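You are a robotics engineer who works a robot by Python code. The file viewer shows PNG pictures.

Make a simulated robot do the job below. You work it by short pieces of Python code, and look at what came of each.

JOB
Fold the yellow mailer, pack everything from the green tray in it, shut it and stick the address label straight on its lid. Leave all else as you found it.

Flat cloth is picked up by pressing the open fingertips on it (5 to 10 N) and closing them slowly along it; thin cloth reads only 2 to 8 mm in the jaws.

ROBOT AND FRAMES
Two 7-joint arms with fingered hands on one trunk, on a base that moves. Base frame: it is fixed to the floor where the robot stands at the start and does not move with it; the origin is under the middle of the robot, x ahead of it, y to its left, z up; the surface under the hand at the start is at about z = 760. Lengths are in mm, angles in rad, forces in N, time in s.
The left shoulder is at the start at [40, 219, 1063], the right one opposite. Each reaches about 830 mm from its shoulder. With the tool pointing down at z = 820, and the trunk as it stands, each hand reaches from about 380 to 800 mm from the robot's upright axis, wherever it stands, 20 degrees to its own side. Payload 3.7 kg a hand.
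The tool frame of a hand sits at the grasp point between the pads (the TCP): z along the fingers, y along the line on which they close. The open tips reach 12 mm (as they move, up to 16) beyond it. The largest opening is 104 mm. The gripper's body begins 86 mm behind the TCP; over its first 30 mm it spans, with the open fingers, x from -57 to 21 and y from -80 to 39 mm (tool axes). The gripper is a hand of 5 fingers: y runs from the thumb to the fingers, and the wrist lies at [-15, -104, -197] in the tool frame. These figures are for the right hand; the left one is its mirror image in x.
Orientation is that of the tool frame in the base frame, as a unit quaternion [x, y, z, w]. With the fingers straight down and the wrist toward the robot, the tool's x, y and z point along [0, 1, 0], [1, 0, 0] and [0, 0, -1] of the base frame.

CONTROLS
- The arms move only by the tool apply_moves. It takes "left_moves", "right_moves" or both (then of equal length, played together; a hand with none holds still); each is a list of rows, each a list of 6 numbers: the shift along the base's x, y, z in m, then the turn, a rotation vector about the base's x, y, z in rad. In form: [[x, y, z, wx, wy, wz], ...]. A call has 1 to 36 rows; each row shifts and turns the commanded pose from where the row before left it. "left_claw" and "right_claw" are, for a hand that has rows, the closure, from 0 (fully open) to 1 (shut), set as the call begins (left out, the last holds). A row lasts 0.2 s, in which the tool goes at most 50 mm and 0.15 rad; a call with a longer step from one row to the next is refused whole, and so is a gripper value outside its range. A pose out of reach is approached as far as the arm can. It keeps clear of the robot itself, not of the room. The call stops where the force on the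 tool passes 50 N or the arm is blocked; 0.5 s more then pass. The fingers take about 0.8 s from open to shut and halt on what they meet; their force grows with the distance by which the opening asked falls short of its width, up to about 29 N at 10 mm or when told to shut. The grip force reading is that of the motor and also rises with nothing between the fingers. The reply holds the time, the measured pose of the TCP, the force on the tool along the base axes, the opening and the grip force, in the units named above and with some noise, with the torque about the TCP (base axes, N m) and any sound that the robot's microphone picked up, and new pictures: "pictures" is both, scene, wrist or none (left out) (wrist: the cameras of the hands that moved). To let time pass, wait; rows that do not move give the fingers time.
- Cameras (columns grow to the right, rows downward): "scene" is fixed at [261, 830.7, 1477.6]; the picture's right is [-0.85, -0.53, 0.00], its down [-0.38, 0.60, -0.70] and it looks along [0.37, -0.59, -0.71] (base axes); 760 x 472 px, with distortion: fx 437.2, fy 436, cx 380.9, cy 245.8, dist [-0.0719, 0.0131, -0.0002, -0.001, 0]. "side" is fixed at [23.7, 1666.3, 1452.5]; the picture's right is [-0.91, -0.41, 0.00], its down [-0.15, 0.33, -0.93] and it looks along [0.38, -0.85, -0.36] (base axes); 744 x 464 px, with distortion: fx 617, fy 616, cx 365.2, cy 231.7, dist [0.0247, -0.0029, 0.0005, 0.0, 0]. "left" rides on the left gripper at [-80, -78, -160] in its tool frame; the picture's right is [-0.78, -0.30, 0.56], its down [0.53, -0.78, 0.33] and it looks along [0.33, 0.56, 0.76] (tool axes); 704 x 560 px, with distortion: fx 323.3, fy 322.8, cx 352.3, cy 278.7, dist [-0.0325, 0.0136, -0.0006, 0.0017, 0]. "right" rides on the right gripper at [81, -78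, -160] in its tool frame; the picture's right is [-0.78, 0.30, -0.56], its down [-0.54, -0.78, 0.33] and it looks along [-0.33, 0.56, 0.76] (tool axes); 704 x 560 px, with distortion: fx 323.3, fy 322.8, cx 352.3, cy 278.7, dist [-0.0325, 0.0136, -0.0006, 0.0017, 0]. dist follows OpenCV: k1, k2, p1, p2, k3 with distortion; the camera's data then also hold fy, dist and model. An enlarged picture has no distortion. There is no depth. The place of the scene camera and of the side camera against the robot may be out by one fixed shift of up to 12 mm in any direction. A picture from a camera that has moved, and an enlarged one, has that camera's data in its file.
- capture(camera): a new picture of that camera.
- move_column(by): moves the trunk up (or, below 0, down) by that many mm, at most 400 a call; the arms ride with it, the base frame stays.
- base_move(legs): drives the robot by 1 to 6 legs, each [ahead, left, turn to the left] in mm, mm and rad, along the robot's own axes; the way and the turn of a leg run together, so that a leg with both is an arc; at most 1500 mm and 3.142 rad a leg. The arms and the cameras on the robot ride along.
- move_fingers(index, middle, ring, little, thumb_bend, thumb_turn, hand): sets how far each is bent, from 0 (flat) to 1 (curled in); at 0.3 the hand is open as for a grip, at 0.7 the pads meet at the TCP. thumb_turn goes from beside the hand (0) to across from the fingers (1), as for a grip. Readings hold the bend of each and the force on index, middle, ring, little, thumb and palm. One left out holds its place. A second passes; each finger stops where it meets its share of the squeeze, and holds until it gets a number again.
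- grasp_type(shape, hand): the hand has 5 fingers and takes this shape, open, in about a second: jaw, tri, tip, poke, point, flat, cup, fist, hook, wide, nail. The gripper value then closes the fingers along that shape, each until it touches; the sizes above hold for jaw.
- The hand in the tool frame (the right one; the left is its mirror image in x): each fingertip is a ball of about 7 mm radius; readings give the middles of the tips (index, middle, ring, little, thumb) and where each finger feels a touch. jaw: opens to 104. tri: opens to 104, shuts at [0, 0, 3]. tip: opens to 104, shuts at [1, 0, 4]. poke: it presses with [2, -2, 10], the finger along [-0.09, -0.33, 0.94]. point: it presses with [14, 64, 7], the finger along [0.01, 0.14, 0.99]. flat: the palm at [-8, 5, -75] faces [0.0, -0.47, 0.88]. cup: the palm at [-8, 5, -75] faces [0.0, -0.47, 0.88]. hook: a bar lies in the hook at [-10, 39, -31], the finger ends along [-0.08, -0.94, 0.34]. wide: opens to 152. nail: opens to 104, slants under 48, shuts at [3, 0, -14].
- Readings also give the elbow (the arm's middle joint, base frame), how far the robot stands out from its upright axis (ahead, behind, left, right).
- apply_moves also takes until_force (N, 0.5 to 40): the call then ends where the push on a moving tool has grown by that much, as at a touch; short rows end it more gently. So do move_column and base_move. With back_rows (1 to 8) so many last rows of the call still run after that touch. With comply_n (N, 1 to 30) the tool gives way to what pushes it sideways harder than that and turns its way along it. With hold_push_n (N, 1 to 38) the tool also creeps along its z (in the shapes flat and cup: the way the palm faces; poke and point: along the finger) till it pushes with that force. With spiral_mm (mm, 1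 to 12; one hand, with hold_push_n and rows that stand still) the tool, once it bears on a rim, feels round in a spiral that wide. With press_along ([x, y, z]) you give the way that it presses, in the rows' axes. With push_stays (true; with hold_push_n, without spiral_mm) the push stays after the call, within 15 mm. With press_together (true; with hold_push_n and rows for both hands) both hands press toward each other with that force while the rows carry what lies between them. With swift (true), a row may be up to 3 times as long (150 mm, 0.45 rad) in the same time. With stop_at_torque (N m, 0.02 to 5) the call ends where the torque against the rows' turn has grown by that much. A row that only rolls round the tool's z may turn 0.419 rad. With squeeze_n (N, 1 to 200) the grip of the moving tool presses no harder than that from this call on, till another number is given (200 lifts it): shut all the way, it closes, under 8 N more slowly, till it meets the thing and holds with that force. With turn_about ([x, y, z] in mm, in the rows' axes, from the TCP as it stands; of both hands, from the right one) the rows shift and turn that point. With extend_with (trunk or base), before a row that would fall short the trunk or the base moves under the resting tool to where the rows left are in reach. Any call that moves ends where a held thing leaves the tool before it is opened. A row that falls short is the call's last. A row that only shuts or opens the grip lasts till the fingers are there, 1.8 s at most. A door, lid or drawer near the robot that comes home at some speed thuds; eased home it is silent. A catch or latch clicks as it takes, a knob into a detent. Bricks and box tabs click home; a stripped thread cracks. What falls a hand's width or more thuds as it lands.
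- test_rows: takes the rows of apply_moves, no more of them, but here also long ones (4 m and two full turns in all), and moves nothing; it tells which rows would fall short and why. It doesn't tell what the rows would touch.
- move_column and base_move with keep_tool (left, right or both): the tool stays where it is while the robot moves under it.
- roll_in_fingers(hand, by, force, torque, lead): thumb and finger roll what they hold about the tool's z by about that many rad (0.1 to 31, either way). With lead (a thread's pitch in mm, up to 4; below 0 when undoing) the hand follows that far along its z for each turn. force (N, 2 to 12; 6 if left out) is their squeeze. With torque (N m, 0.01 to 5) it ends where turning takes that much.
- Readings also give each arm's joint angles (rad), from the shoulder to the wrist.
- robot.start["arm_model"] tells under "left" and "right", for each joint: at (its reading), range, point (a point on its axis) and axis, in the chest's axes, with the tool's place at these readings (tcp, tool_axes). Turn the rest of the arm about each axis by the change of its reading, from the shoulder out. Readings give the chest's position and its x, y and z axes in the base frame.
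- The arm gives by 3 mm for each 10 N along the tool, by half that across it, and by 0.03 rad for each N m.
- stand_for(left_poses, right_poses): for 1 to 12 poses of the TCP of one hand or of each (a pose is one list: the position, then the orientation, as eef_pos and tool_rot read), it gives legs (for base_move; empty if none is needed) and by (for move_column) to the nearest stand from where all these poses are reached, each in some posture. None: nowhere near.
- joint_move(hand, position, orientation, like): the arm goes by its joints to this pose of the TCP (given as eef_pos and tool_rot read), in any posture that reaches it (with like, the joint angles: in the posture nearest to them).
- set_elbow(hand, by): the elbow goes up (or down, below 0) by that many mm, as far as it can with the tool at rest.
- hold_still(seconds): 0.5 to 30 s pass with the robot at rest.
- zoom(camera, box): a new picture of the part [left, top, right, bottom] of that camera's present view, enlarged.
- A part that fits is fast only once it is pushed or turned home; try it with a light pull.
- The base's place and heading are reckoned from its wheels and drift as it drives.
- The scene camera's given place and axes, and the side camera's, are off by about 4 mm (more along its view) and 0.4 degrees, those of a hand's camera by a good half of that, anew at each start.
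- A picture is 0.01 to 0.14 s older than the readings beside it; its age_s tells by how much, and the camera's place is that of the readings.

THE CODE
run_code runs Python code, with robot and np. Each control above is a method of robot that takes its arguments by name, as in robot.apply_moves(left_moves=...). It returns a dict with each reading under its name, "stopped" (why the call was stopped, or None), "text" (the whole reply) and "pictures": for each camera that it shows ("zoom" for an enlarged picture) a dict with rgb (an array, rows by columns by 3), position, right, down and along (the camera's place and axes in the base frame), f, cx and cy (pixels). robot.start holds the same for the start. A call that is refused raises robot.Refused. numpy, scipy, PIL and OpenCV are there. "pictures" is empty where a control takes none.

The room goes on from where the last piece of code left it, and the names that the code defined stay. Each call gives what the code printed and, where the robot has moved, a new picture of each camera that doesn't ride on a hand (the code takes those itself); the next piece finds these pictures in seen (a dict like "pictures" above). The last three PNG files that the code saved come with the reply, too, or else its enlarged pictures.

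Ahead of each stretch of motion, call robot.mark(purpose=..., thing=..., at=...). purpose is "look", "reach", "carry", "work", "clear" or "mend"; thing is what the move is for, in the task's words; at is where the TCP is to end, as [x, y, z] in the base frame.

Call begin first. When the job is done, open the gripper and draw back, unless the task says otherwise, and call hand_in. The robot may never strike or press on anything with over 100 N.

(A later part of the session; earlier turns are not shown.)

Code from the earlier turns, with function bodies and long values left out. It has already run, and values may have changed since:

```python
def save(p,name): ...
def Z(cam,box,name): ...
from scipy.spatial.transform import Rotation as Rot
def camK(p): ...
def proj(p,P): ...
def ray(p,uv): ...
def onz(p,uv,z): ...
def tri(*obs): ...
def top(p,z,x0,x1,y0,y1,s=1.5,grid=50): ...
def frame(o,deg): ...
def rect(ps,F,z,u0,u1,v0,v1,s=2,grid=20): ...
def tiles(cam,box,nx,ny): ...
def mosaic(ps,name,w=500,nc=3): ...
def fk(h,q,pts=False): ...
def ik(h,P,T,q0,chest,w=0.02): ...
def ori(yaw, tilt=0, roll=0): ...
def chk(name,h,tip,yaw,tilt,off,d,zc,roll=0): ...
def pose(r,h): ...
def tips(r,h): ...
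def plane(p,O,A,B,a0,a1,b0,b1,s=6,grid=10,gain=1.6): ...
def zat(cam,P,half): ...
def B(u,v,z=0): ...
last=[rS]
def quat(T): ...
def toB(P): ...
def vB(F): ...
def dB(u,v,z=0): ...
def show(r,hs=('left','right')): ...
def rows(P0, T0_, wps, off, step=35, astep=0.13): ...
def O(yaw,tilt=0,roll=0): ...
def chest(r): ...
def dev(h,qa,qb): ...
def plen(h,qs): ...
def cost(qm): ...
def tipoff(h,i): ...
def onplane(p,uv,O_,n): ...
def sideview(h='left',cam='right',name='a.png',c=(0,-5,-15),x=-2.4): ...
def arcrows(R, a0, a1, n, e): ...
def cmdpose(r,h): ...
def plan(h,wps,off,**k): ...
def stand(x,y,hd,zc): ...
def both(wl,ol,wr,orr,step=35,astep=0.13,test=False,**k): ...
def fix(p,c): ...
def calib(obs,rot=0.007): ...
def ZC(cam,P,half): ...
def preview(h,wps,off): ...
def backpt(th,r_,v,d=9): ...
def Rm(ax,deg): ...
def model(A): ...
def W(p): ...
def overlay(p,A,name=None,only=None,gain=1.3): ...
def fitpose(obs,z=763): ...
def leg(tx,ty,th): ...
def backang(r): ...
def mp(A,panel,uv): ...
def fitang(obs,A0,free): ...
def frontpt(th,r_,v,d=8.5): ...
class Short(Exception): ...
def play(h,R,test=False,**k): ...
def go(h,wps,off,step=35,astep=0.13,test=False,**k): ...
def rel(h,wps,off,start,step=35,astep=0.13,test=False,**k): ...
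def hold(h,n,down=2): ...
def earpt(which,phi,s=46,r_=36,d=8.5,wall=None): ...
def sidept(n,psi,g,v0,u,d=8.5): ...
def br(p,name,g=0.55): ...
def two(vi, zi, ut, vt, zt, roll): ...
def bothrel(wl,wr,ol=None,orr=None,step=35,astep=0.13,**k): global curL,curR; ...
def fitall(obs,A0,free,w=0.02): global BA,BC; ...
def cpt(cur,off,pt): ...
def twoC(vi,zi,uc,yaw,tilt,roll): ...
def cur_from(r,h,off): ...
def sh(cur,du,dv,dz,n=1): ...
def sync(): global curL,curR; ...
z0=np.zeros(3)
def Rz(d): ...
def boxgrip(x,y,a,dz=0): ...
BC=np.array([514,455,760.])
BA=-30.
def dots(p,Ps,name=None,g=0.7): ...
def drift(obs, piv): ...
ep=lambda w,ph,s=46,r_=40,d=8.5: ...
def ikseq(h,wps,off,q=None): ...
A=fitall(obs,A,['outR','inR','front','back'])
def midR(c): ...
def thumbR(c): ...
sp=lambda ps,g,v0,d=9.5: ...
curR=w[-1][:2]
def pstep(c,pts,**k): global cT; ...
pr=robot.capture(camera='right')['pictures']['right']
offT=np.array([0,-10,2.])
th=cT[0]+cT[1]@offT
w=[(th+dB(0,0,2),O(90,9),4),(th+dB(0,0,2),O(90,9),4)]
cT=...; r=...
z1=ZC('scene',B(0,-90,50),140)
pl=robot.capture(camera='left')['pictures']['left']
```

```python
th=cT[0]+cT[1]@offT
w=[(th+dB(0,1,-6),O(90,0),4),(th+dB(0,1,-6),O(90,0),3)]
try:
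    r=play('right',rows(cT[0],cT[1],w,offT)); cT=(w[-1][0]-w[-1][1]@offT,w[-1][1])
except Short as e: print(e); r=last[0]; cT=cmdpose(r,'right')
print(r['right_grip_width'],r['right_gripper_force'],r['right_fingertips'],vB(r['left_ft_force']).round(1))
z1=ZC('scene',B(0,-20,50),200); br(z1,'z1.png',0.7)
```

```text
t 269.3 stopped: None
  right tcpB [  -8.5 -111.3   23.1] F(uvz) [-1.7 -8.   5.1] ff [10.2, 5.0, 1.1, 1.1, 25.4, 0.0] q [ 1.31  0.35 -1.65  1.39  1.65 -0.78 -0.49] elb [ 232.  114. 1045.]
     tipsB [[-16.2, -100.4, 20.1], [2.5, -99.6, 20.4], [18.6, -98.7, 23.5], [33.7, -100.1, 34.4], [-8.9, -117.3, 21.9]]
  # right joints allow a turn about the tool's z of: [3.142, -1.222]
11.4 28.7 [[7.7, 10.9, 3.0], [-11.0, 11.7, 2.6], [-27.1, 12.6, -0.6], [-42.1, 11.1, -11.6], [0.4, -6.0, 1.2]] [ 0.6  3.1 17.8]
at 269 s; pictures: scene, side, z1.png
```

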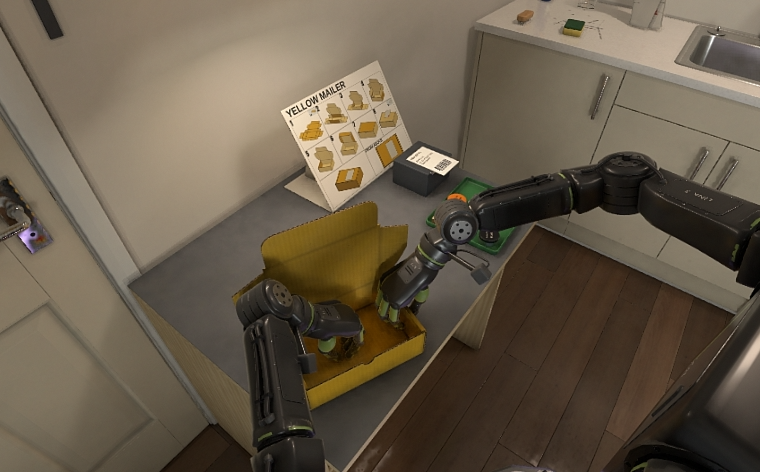

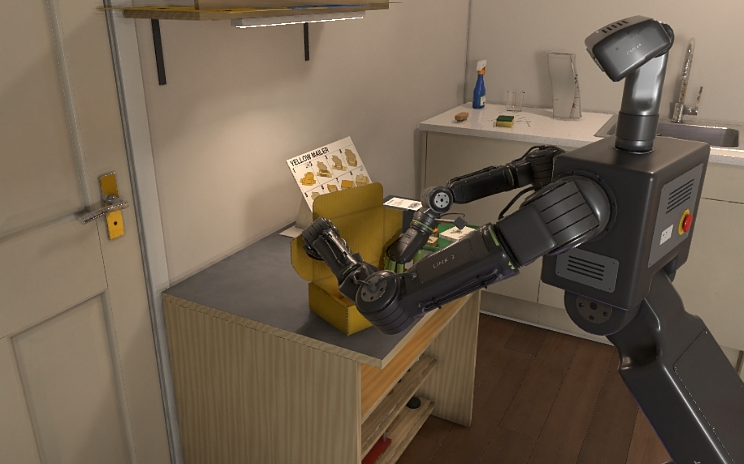

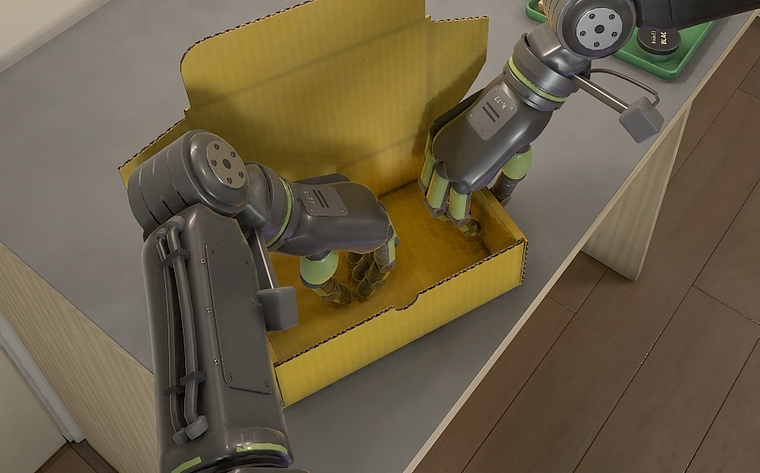

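```python
w=[(cT[0]+dB(0,-3,-8),O(90,-3),4),(cT[0]+dB(0,-3,-8),O(90,-3),3)]
try:
    r=rel('right',w,z0,cT); cT=w[-1][:2]
except Short as e: print(e); r=last[0]; cT=cmdpose(r,'right')
print(r['right_grip_width'],r['right_gripper_force'],r['right_fingertips'],vB(r['left_ft_force']).round(1))
z1=ZC('scene',B(-20,-100,40),90); br(z1,'z1.png',0.6)
z2=robot.zoom(camera='left',box=[250,80,420,260])['pictures']['zoom']; br(z2,'z2.png',0.6)
```

```text
t 270.8 stopped: None
  right tcpB [  -8.6 -110.7   21.2] F(uvz) [-2.7 -8.  16.1] ff [13.3, 5.3, 1.0, 0.6, 28.0, 0.0] q [ 1.33  0.33 -1.66  1.37  1.63 -0.81 -0.47] elb [ 240.  123. 1047.]
     tipsB [[-14.8, -100.4, 18.7], [1.1, -99.2, 19.0], [18.5, -98.0, 21.3], [33.5, -98.9, 32.4], [-9.0, -116.8, 20.3]]
  # right joints allow a turn about the tool's z of: [2.967, -1.047]
12.8 29.1 [[6.2, 10.4, 2.0], [-9.7, 11.6, 1.7], [-27.1, 12.6, -0.6], [-42.1, 11.1, -11.6], [0.4, -6.0, 1.2]] [ 1.   1.9 15.8]
at 271 s; pictures: scene, side, z1.png, z2.png
```

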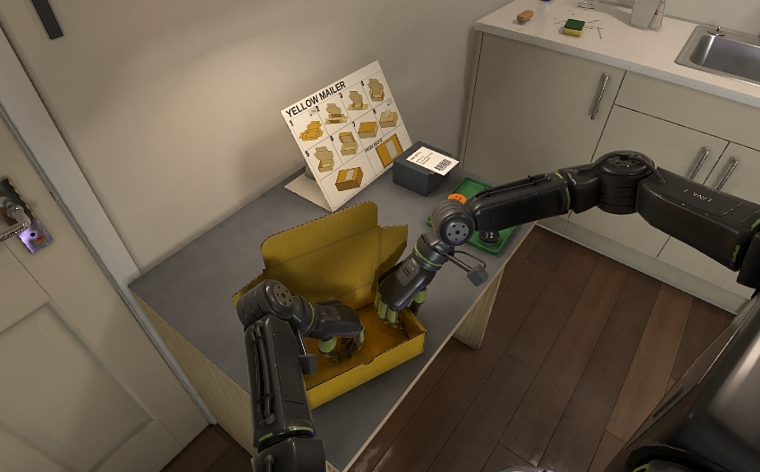

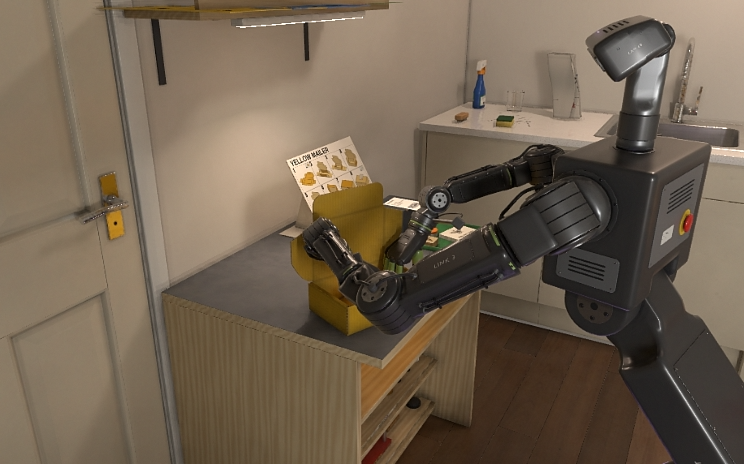

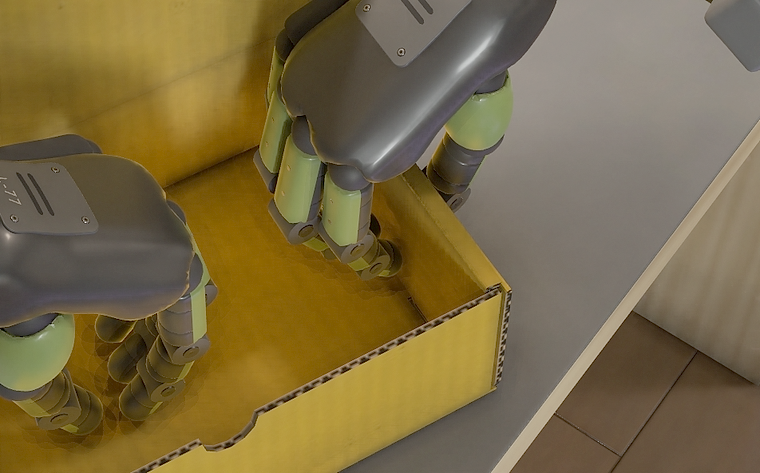

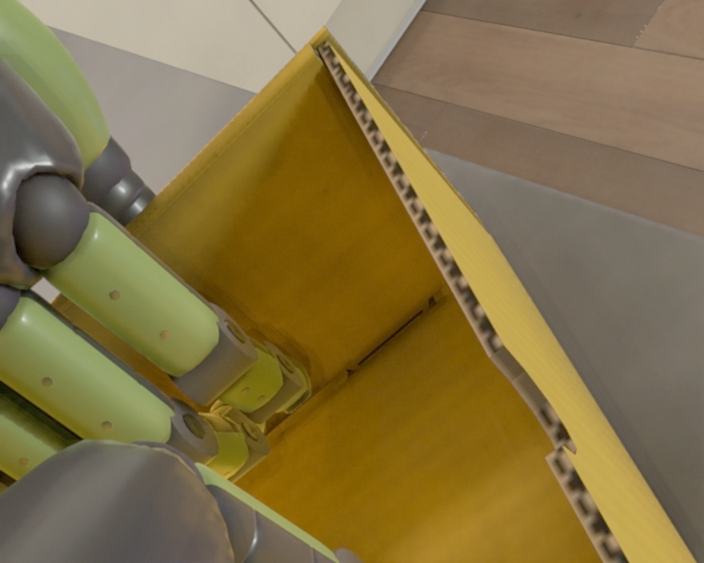

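```python
z2=robot.zoom(camera='left',box=[310,135,375,190])['pictures']['zoom']; br(z2,'z2.png',0.5)
z1=ZC('scene',B(-45,-105,10),35); br(z1,'z1.png',0.5)
z3=robot.zoom(camera='right',box=[170,220,380,420])['pictures']['zoom']; br(z3,'z3.png',0.6)
print(last[0]['text'][-600:])
```

```text
27.1, 12.6, -0.6], [-42.1, 11.1, -11.6], [0.4, -6.0, 1.2]]
right_touch: [[6.4, 6.8, 2.0], [-10.1, 7.0, 1.3], [-26.6, 7.2, -0.9], [-42.3, 5.9, -12.3], [1.1, -3.0, -0.5]]
right_joint angles: [1.328, 0.326, -1.665, 1.372, 1.634, -0.806, -0.468]
right_elbow: [239.5, 122.6, 1047.2]
right joints allow a turn about the tool's z of: [2.967, -1.047]
trunk travel left (down, up): [-362.0, 110.0]
robot x, y, heading: [11.1, 515.4, -0.328]
stands out: [586.0, 369.0, 446.0, 371.0]
chest position: [12.1, 512.6, 1123.2]
chest axes: [[0.9475, -0.3196, 0.0012], [0.3196, 0.9475, 0.001], [-0.0014, -0.0005, 1.0]]
at 271 s; pictures: z2.png, z1.png, z3.png
```

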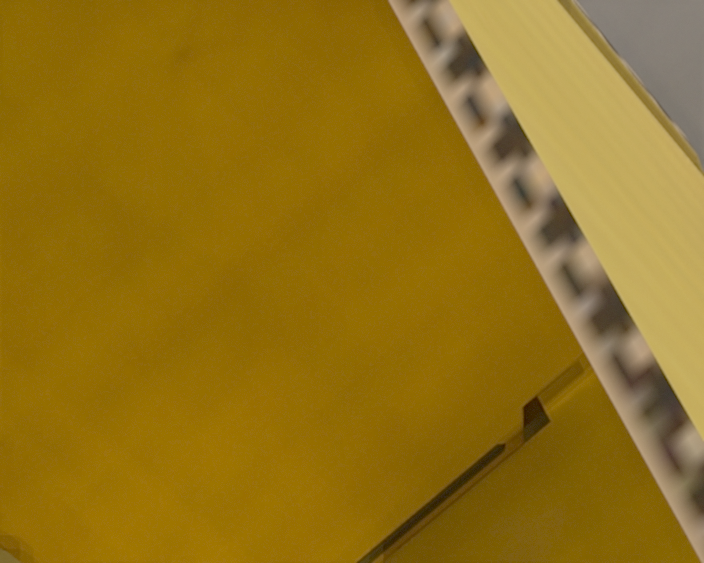

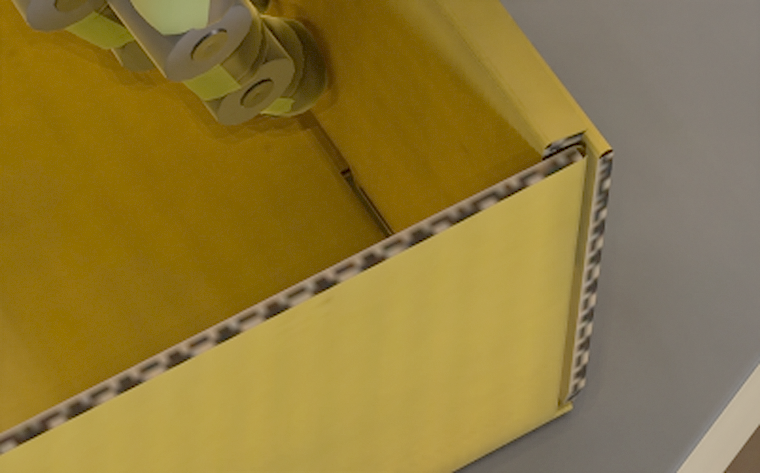

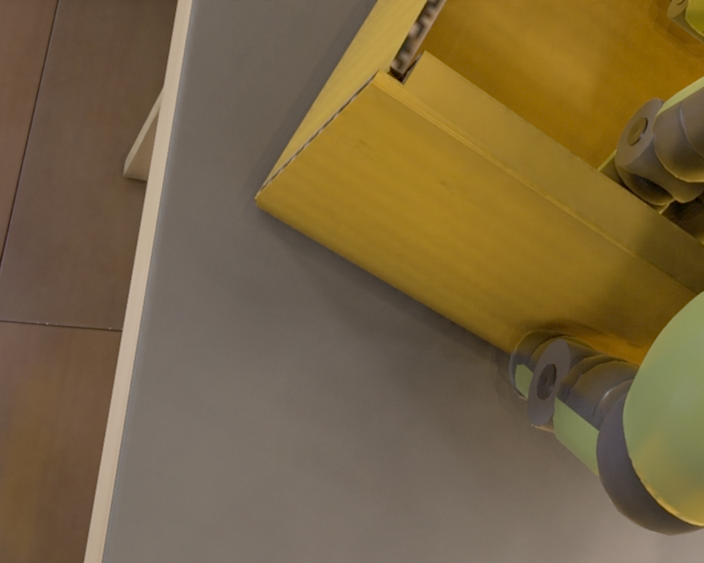

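```python
w=[(cT[0]+dB(0,-3,-3),O(90,-6),4),(cT[0]+dB(0,-3,-3),O(90,-6),3)]
try:
    r=rel('right',w,z0,cT,squeeze_n=12,right_claw=1.0); cT=w[-1][:2]
except Short as e: print(e); r=last[0]; cT=cmdpose(r,'right')
print(r['right_grip_width'],r['right_gripper_force'],r['right_fingertips'],vB(r['left_ft_force']).round(1))
z2=robot.zoom(camera='left',box=[310,135,375,190])['pictures']['zoom']; br(z2,'z2.png',0.5)
z1=ZC('scene',B(-45,-105,10),35); br(z1,'z1.png',0.5)
```

```text
t 272.4 stopped: None
  right tcpB [  -9.2 -111.2   14.4] F(uvz) [-0.2 -0.1  9.1] ff [5.4, 2.2, 1.2, 0.1, 9.1, 0.0] q [ 1.35  0.3  -1.7   1.34  1.64 -0.82 -0.45] elb [ 244.  129. 1055.]
     tipsB [[-15.4, -99.9, 10.6], [1.3, -99.2, 9.8], [18.5, -97.4, 12.8], [33.6, -97.9, 25.5], [-10.6, -119.2, 14.9]]
  # right joints allow a turn about the tool's z of: [2.793, -1.047]
  # heard: click, click
13.6 12.4 [[6.2, 11.7, 2.7], [-10.5, 12.4, 3.4], [-27.7, 13.8, 0.2], [-42.8, 12.0, -12.4], [1.4, -8.0, 0.3]] [ 0.3  0.5 18.5]
at 272 s; pictures: scene, side, z2.png, z1.png
```

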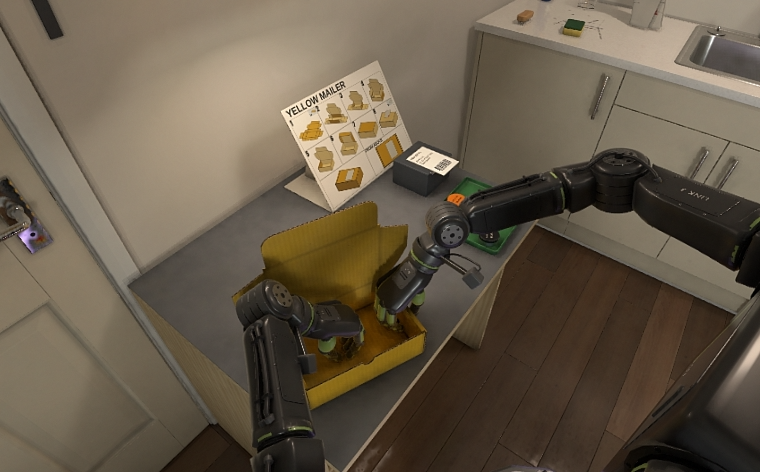

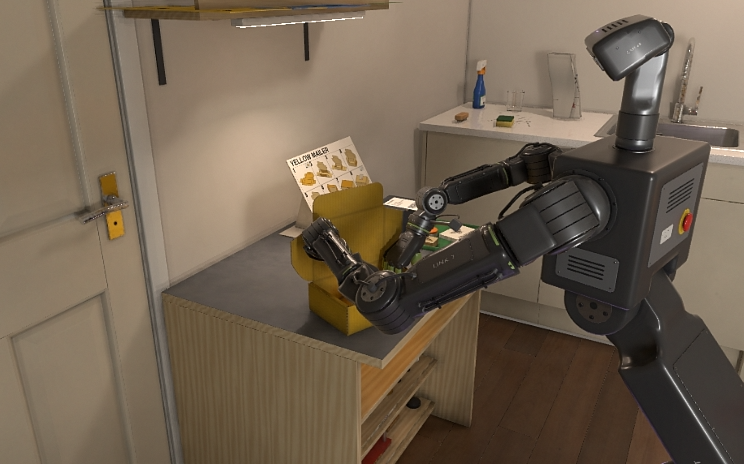

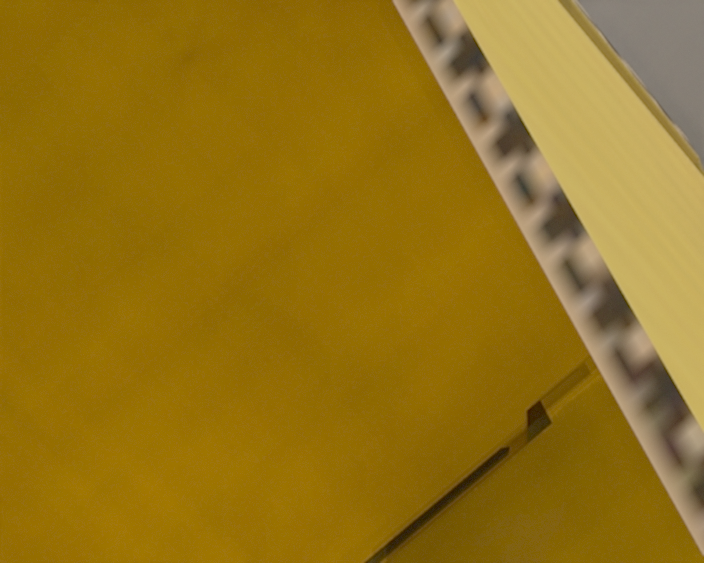

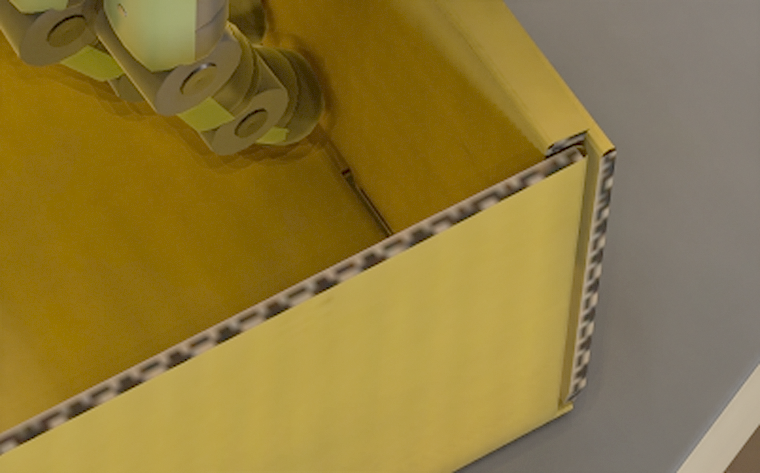

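```python
A.update(outR=90,topR=90,inR=90,efR=90,ebR=90,front=90)
robot.mark(purpose='clear',thing='yellow mailer',at=[500,650,980])
w=[(B(-14,30,60),O(-90,0),2),(B(-30,50,130),O(-80,3),3),(np.array([490,640,960.]),ori(-70,8),5)]
try: r=go('left',w,z0)
except Short as e:
    print(e); r=go('left',w[1:],z0)
z3=robot.zoom(camera='right',box=[250,60,480,290])['pictures']['zoom']; br(z3,'z3.png',0.6)
z1=ZC('scene',B(0,0,50),190); br(z1,'z1.png',0.7)
z2=ZC('side',B(0,0,50),190); br(z2,'z2.png',0.7)
```

```text
t 273.3 stopped: stopped in row 3 (left hand): the held thing left the tool; the commanded pose is now the measured one
  left tcpB [-13.1  28.2  30.6] F(uvz) [ 0.3 -0.3  0. ] ff [0.1, 0.0, 0.0, 0.0, 0.0, 0.0] q [ 0.87  0.55 -0.74  1.26  1.5  -1.55 -1.28] elb [380. 784. 960.]
     tipsB [[-18.9, 13.0, 27.1], [-2.2, 12.8, 26.6], [14.6, 11.9, 30.7], [29.4, 9.7, 42.8], [-13.2, 43.7, 27.7]]
  # left joints allow a turn about the tool's z of: [1.92, -2.618]
  # stopped in row 3 (left hand): the held thing left the tool; the commanded pose is now the measured one
ended early
t 276.3 stopped: None
  left tcpB [-125.4  110.   200.7] F(uvz) [-0.   0.2  0.9] ff [0.0, 0.0, 0.0, 0.0, 0.1, 0.0] q [ 0.42  1.26 -0.18  2.1   1.67 -1.17 -0.31] elb [ 274.  975. 1041.]
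     tipsB [[-117.8, 95.2, 199.3], [-106.3, 107.4, 199.1], [-94.8, 119.5, 203.5], [-84.6, 129.9, 216.0], [-136.4, 120.1, 195.7]]
  # left joints allow a turn about the tool's z of: [2.967, -2.793]
at 276 s; pictures: scene, side, z3.png, z1.png, z2.png
```

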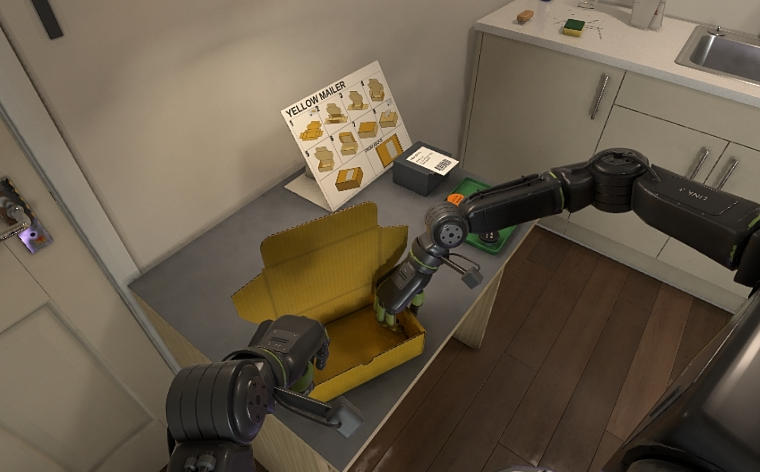

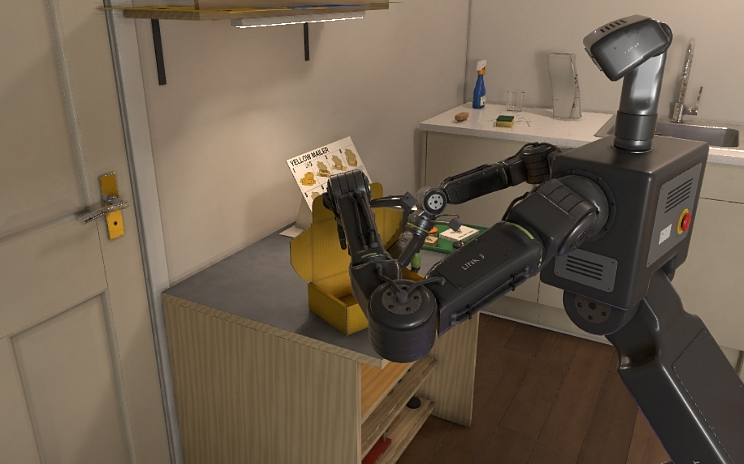

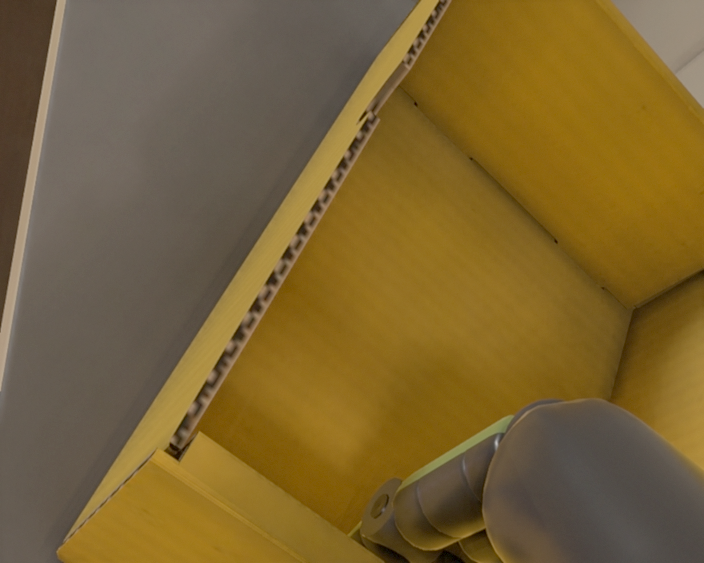

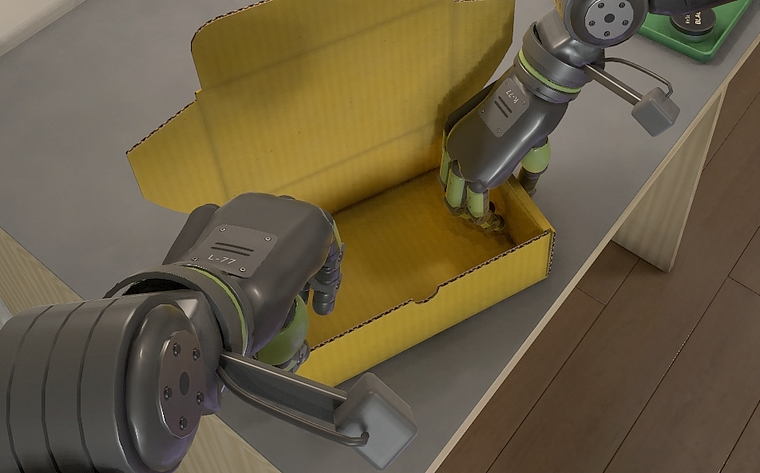

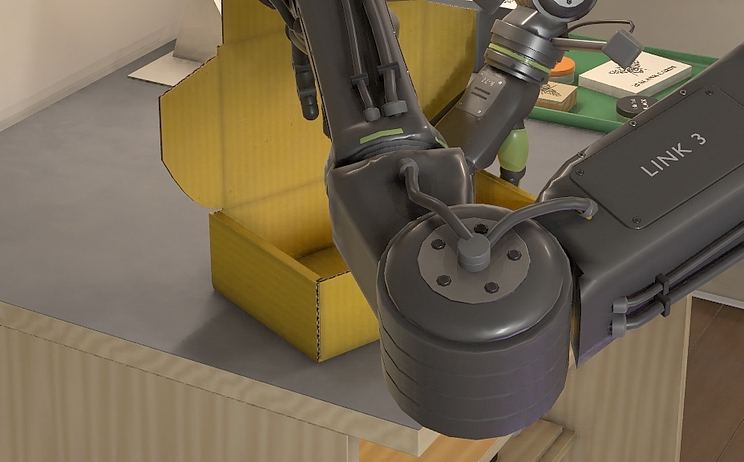

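```python
def lidax(b):
    b=np.radians(b); return np.array([-np.sin(b),0,np.cos(b)]),np.array([-np.cos(b),0,-np.sin(b)])
HZ=69.5
def wingpt(sg,b,ph,r_=105,s=42):
    rh,nh=lidax(b); p=np.array([73.5,sg*102,HZ])+r_*rh+s*(np.sin(np.radians(ph))*nh+sg*np.cos(np.radians(ph))*np.array([0,1.,0])); return B(*p)
def YZ(y,z):
    y=np.array(y,float); z=np.array(z,float); z/=np.linalg.norm(z); y-=z*(y@z); y/=np.linalg.norm(y); return Rz(BA)@np.c_[np.cross(y,z),y,z]
def Tw0(sg,d=40): d=np.radians(d); return YZ((1,0,0),(0,-sg*np.cos(d),-np.sin(d)))
def Tw1(sg,d,m=25):
    d,m=np.radians(d),np.radians(m); return YZ((np.sin(m)*np.cos(d),sg*np.cos(m),-np.sin(m)*np.sin(d)),(np.cos(m)*np.cos(d),-sg*np.sin(m),-np.cos(m)*np.sin(d)))
def slerp(Ta,Tb,f): return Rot.from_rotvec(Rot.from_matrix(Tb@Ta.T).as_rotvec()*f).as_matrix()@Ta
BC_now,BA_now=BC.copy(),BA
BC=np.array([600,385,760.]); BA=0.
keys=[]
keys+=[('Rdrag','right',(-9,-111,16),O(90,0),z0),('Rpick','right',(-80,-380,30),O(20,0),z0)]
for sg,h in ((1,'left'),(-1,'right')):
    keys+=[('pre',h,toB(wingpt(sg,0,0))+[0,sg*50,40],Tw0(sg),z0),('pinch',h,toB(wingpt(sg,0,0)),Tw0(sg),z0),('half',h,toB(wingpt(sg,0,45)),slerp(Tw0(sg),Tw1(sg,40),.5),z0),('fold',h,toB(wingpt(sg,0,92)),Tw1(sg,40),z0),('b42',h,toB(wingpt(sg,42,92)),Tw1(sg,20),z0)]
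for s in [(30,380,0,1123),(70,380,0,1123)]: stand(*s)
BC,BA=BC_now.copy(),BA_now
```

```text
stand 30 380 0 1123
  Rdrag    [ 1.24  0.44 -1.44  0.97  1.95 -1.11 -1.24] 0 0.0 elb [ 348.   42. 1031.] wr(chest) [ 576. -210. -150.]
  Rpick    [ 1.06  1.29 -1.39  1.69  1.33 -0.64  0.1 ] 0 0.0 elb [ 163. -139. 1074.] wr(chest) [ 397. -425. -136.]
  pre      [ 0.96  0.6  -0.45  1.23  1.38 -1.13  0.46] 0 0.0 elb [296. 771. 985.] wr(chest) [539. 360. -33.]
  pinch    [ 0.89  0.53 -0.5   1.27  1.3  -1.03  0.52] 0 0.0 elb [296. 750. 962.] wr(chest) [539. 310. -73.]
  half     [ 0.59  0.35 -0.31  1.8   0.42 -1.25  1.43] 0 0.0 elb [252. 701. 886.] wr(chest) [444. 223. -72.]
  fold     [ 0.62  0.04 -0.45  1.82 -0.26 -1.67  2.01] 0 0.0 elb [268. 603. 876.] wr(chest) [421.  94. -57.]
  b42      [ 0.23  0.2  -0.62  2.   -0.62 -1.25  2.37] 0 0.0 elb [156. 651. 823.] wr(chest) [ 327.   94. -181.]
  pre      [ 1.25  0.81 -1.13  1.25  1.82 -0.77  0.48] 0 0.0 elb [ 291.  -58. 1060.] wr(chest) [ 539. -350.  -33.]
  pinch    [ 1.21  0.74 -1.2   1.29  1.72 -0.65  0.59] 0 0.0 elb [ 302.  -40. 1043.] wr(chest) [ 539. -300.  -73.]
  half     [ 0.87  0.68 -0.84  1.8   0.54 -1.04  1.9 ] 0 0.0 elb [272. -29. 969.] wr(chest) [ 444. -213.  -72.]
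  fold     [ 0.89  0.34 -0.89  1.8   0.1  -1.71  2.47] 0 0.0 elb [313.  68. 943.] wr(chest) [421. -84. -57.]
  b42      [ 0.61  0.48 -1.11  1.98 -0.43 -1.52  2.81] 0 0.0 elb [243.  30. 892.] wr(chest) [ 328.  -84. -181.]
stand 70 380 0 1123
  Rdrag    [ 1.23  0.57 -1.5   1.24  1.92 -1.02 -1.11] 0 0.0 elb [ 371.    5. 1034.] wr(chest) [ 536. -210. -150.]
  Rpick    [ 1.07  1.4  -1.47  1.84  1.26 -0.58  0.19] 0 0.0 elb [ 173. -149. 1091.] wr(chest) [ 357. -425. -136.]
  pre      [ 0.84  0.69 -0.41  1.45  1.38 -1.12  0.58] 0 0.0 elb [306. 795. 971.] wr(chest) [499. 360. -33.]
  pinch    [ 0.78  0.61 -0.47  1.49  1.27 -1.03  0.64] 0 0.0 elb [307. 773. 948.] wr(chest) [499. 310. -73.]
  half     [ 0.5   0.4  -0.3   1.96  0.41 -1.3   1.49] 0 0.0 elb [268. 715. 875.] wr(chest) [404. 223. -72.]
  fold     [ 0.55  0.07 -0.49  1.98 -0.28 -1.76  2.02] 0 0.0 elb [289. 611. 863.] wr(chest) [381.  94. -57.]
  b42      [ 0.16  0.26 -0.69  2.12 -0.67 -1.32  2.42] 0 0.0 elb [174. 669. 821.] wr(chest) [ 287.   94. -181.]
  pre      [ 1.26  0.95 -1.21  1.47  1.81 -0.69  0.6 ] 0 0.0 elb [ 301.  -87. 1069.] wr(chest) [ 499. -350.  -33.]
  pinch    [ 1.22  0.87 -1.28  1.5   1.65 -0.57  0.74] 0 0.0 elb [ 317.  -69. 1054.] wr(chest) [ 499. -300.  -73.]
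  half     [ 0.87  0.8  -0.93  1.96  0.51 -1.07  2.05] 0 0.0 elb [295. -55. 983.] wr(chest) [ 404. -213.  -72.]
  fold     [ 0.9   0.41 -0.97  1.96  0.14 -1.81  2.58] 0 0.0 elb [348.  48. 948.] wr(chest) [381. -84. -57.]
  b42      [ 0.65  0.54 -1.25  2.11 -0.44 -1.65  2.9 ] 0 0.0 elb [285.  14. 903.] wr(chest) [ 288.  -84. -181.]
at 276 s; pictures: none, as the robot has not moved
```

```python
obs=[(z1,'base',(-75,-116),(552,277)),(z1,'outR',(-75,-182),(555,232)),(z2,'base',(-75,116),(319,362)),(z2,'base',(75,116),(213,288)),(z2,'outL',(-75,182),(318,281)),(z2,'outL',(75,182),(210,214))]
A=fitall(obs,A,[])
robot.mark(purpose='carry',thing='folded yellow mailer, square and clear of the table edge',at=[591,272,776])
r=rel('right',[(cT[0]+dB(0,0,4),cT[1],2)],z0,cT)
r=robot.base_move(legs=[leg(30,380,0)],keep_tool='right'); show(r); print(r['robot x, y, heading'])
z1=ZC('scene',B(0,0,50),220); br(z1,'z1.png',0.7)
z2=ZC('side',B(0,0,50),190); br(z2,'z2.png',0.7)
```

```text
BC [547.5 486.  760. ] BA -28.3 moved uv -1.1 0.6 turn -0.6
{'back': 90, 'lid': 2, 'front': 90, 'efL': 90, 'ebL': 90, 'outL': 90, 'topL': 90, 'inL': 90, 'efR': 90, 'ebR': 90, 'outR': 90, 'topR': 90, 'inR': 90} res [-1. -1.  0.  0. -1.  0. -0. -2.  1.  3.  1. -1.]
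t 277.5 stopped: None
  right tcpB [  -7.1 -113.6   19.6] F(uvz) [-0.3  0.5  0.6] ff [5.1, 2.0, 0.8, 0.0, 7.8, 0.0] q [ 1.36  0.31 -1.7   1.37  1.64 -0.83 -0.44] elb [ 241.  123. 1055.]
     tipsB [[-13.5, -102.3, 15.8], [4.0, -100.0, 16.9], [20.5, -100.7, 18.2], [35.5, -99.8, 30.6], [-7.6, -121.9, 18.3]]
  # right joints allow a turn about the tool's z of: [2.967, -1.047]
t 281.0 stopped: None
  left tcpB [-169.1   93.1  201.2] F(uvz) [-0.4 -0.8 -0.2] ff [0.1, 0.1, 0.0, 0.0, 0.0, 0.0] q [ 0.42  1.26 -0.18  2.1   1.67 -1.17 -0.31] elb [ 136.  898. 1045.]
     tipsB [[-157.3, 81.5, 199.8], [-150.3, 96.6, 199.6], [-143.2, 111.9, 204.0], [-136.8, 125.0, 216.5], [-182.8, 99.1, 196.2]]
  right tcpB [  -6.8 -117.6   19.3] F(uvz) [-0.2  0.8  0.4] ff [5.3, 1.8, 0.5, 0.0, 7.7, 0.0] q [ 1.39  0.44 -1.78  1.68  1.23 -0.78  0.26] elb [ 359.   39. 1068.]
     tipsB [[-12.7, -104.7, 14.5], [4.3, -104.0, 16.6], [19.9, -105.5, 18.0], [35.9, -103.9, 30.3], [-7.5, -124.7, 17.9]]
[30.5, 378.0, -0.012]
at 281 s; pictures: scene, side, z1.png, z2.png
```

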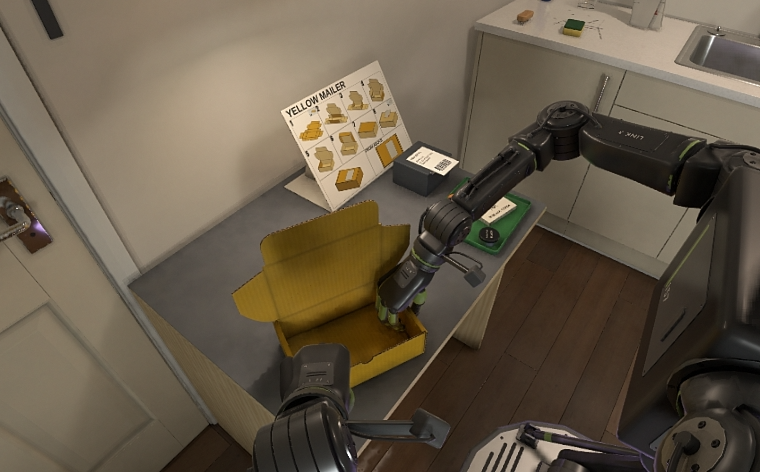

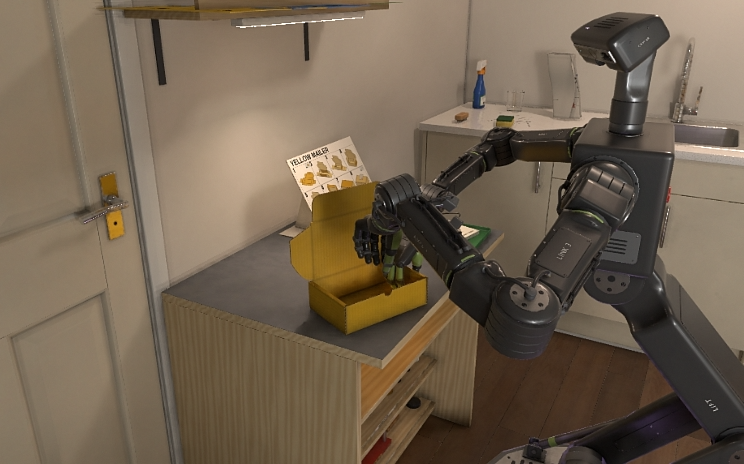

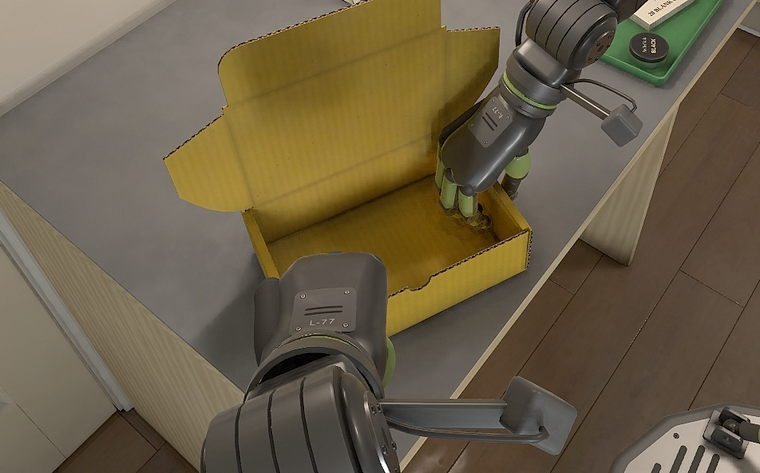

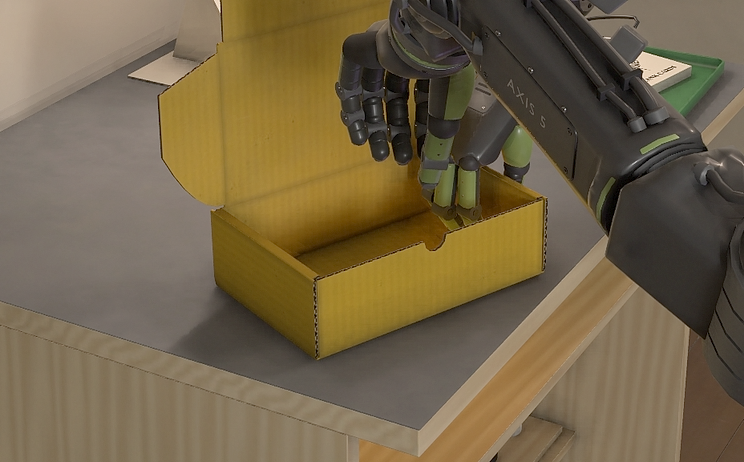

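```python
Pg,Tg=pose(r,'right'); gB=np.array([-7.1,-113.6,19.8]); gBA=BA
w=[boxgrip(580,425,-12,0)+(4,),boxgrip(600,385,2,0)+(4,)]
r=go('right',w,z0); BC=np.array([600,385,760.]); BA=0.
robot.mark(purpose='clear',thing='right side wall of the yellow mailer',at=[590,272,850])
P,T=pose(r,'right')
r=robot.apply_moves(right_moves=[[0,0,0.003,0,0,0],[0]*6],right_claw=0.55,squeeze_n=200); show(r,('right',))
z1=ZC('scene',B(0,0,50),190); br(z1,'z1.png',0.7)
z2=ZC('side',B(0,0,50),190); br(z2,'z2.png',0.7)
z3=ZC('scene',B(-20,-105,25),60); br(z3,'z3.png',0.5)
```

```text
t 283.0 stopped: None
  right tcpB [ 142.7 -163.9   19.9] F(uvz) [0.1 0.4 0.1] ff [5.4, 2.0, 0.5, 0.1, 8.0, 0.0] q [ 1.31  0.39 -1.53  0.94  1.93 -1.15 -1.22] elb [ 357.   57. 1049.]
     tipsB [[132.6, -156.3, 14.8], [146.3, -149.0, 15.7], [160.3, -140.2, 17.7], [172.9, -130.8, 30.8], [147.1, -170.5, 18.4]]
  # right joints allow a turn about the tool's z of: [3.491, -0.349]
t 283.9 stopped: None
  right tcpB [  -3.2 -113.    22.5] F(uvz) [ 0.  -0.2 -0.8] ff [0.1, 0.0, 0.0, 0.1, 0.0, 0.0] q [ 1.31  0.39 -1.53  0.94  1.92 -1.16 -1.22] elb [ 357.   55. 1050.]
     tipsB [[-10.6, -86.1, 14.9], [6.8, -86.4, 15.7], [22.2, -86.9, 19.7], [38.5, -85.2, 32.1], [-1.9, -137.9, 22.4]]
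  # right joints allow a turn about the tool's z of: [3.316, -0.349]
at 284 s; pictures: scene, side, z1.png, z2.png, z3.png
```

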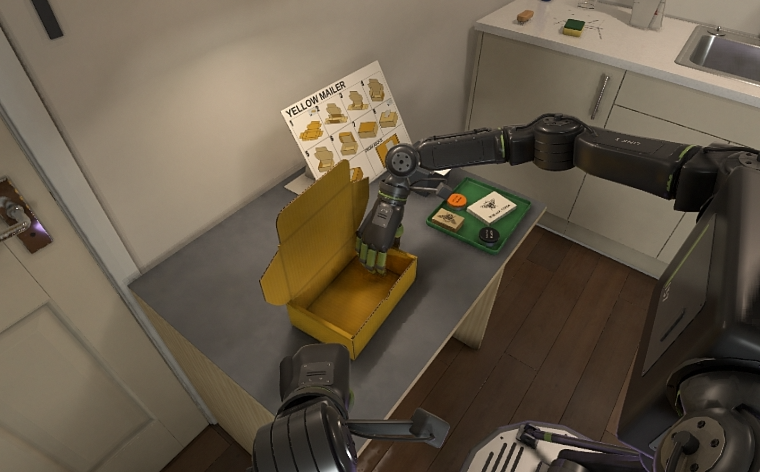

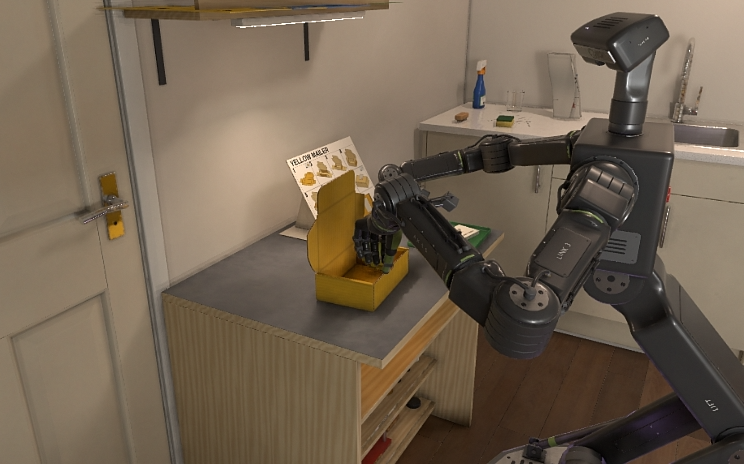

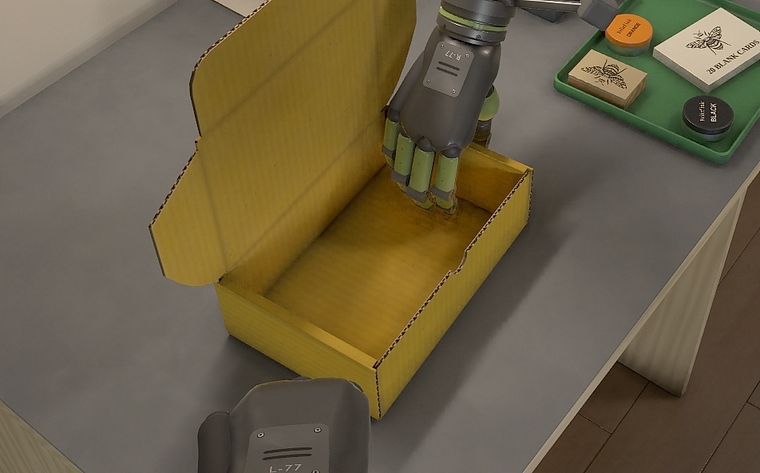

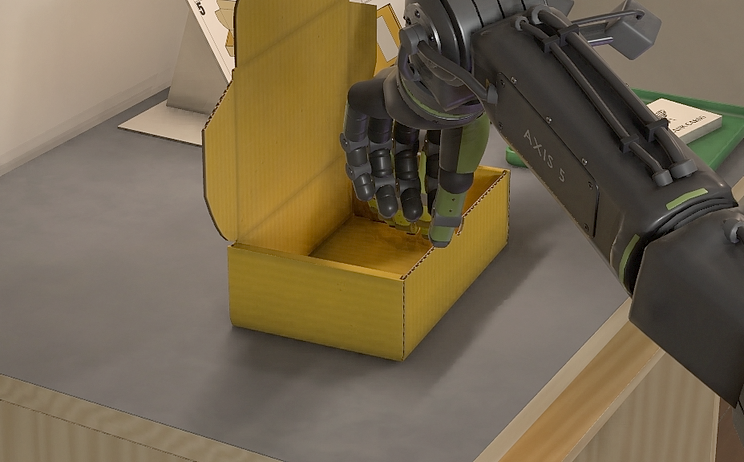

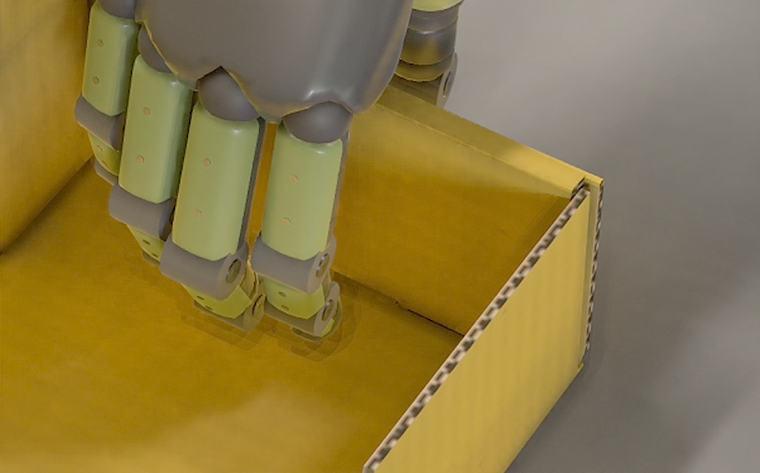

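```python
r=go('right',[(B(-10,-115,70),O(90,0),2),(B(-12,-136,98),O(90,0),2)],z0)
tr=tips(r,'right'); tl=tips(r,'left')
za=ZC('scene',(tr[0]+tr[4])/2,60); zc=ZC('side',(tl[1]+tl[4])/2,50); zb=ZC('side',(tr[0]+tr[4])/2,60)
dots(za,tr,'a.png'); dots(zb,tr,'b.png'); dots(zc,tl,'c.png')
print(proj(za,tr).round(0).tolist(),proj(zb,tr).round(0).tolist(),proj(zc,tl).round(0).tolist())
```

```text
t 285.4 stopped: None
  right tcpB [ -14.  -136.4   99.3] F(uvz) [-0.1  0.1 -0.3] ff [0.1, 0.0, 0.0, 0.1, 0.0, 0.0] q [ 1.39  0.57 -1.47  1.14  2.02 -1.19 -1.15] elb [ 340.    4. 1078.]
     tipsB [[-20.2, -106.1, 95.5], [-3.5, -107.1, 95.6], [12.7, -105.8, 98.8], [28.0, -103.3, 110.6], [-13.8, -167.3, 96.2]]
  # right joints allow a turn about the tool's z of: [3.84, -0.873]
[[352.0, 320.0], [298.0, 293.0], [242.0, 263.0], [186.0, 213.0], [452.0, 171.0]] [[367.0, 262.0], [309.0, 250.0], [250.0, 231.0], [193.0, 183.0], [433.0, 178.0]] [[428.0, 184.0], [354.0, 191.0], [279.0, 180.0], [214.0, 133.0], [438.0, 258.0]]
at 285 s; pictures: scene, side, a.png, b.png, c.png
```

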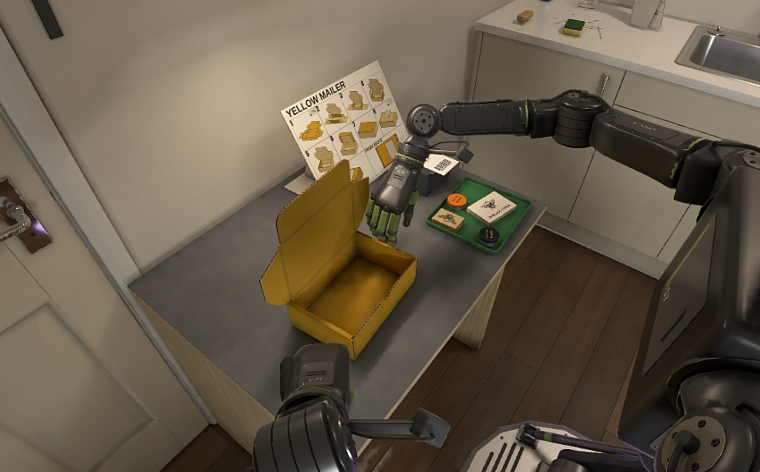

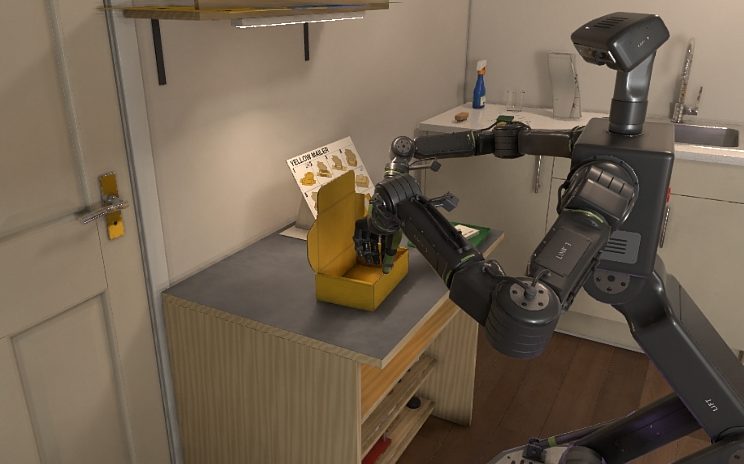

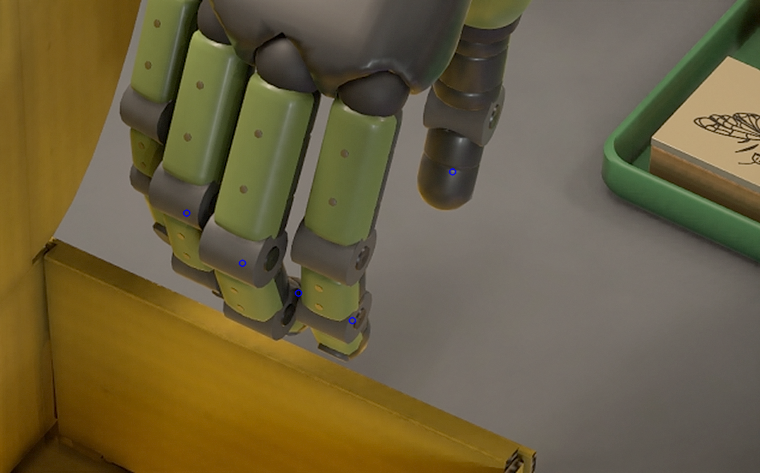

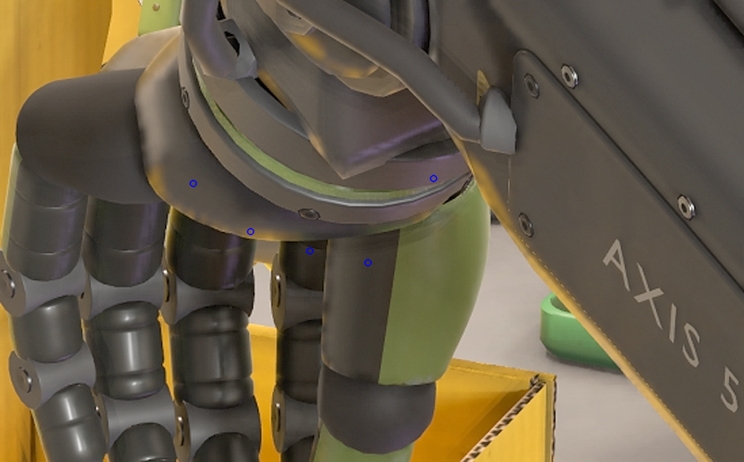

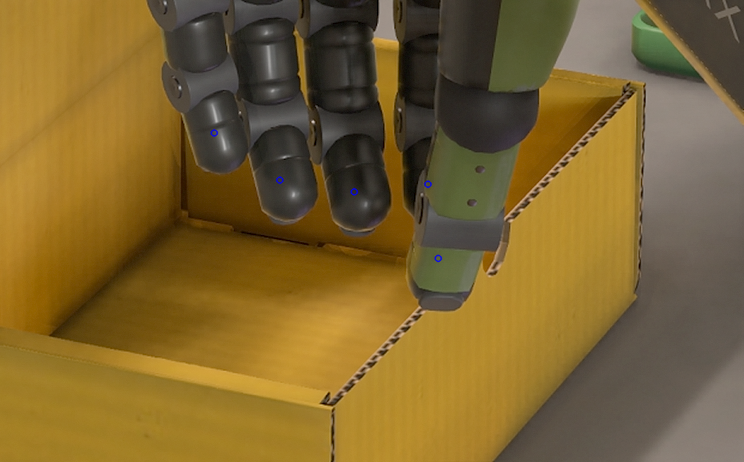

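```python
drift([(za,tr[4],(445,183)),(za,tr[0],(342,333)),(zc,tl[1],(359,201)),(zc,tl[2],(286,193)),(zc,tl[4],(439,272))],(550,380))
z1=ZC('scene',B(0,0,50),190); z2=ZC('side',B(0,0,50),190)
br(z1,'z1.png',0.7); br(z2,'z2.png',0.7); overlay(z1,A,'o1.png')
```

```text
drift [ 1.52 -5.29 -0.32] res mm [-0.3  0.3  0.5  0.4 -0.3  0.2 -0.7 -0.6  0.8 -0.7]
at 285 s; pictures: z1.png, z2.png, o1.png
```

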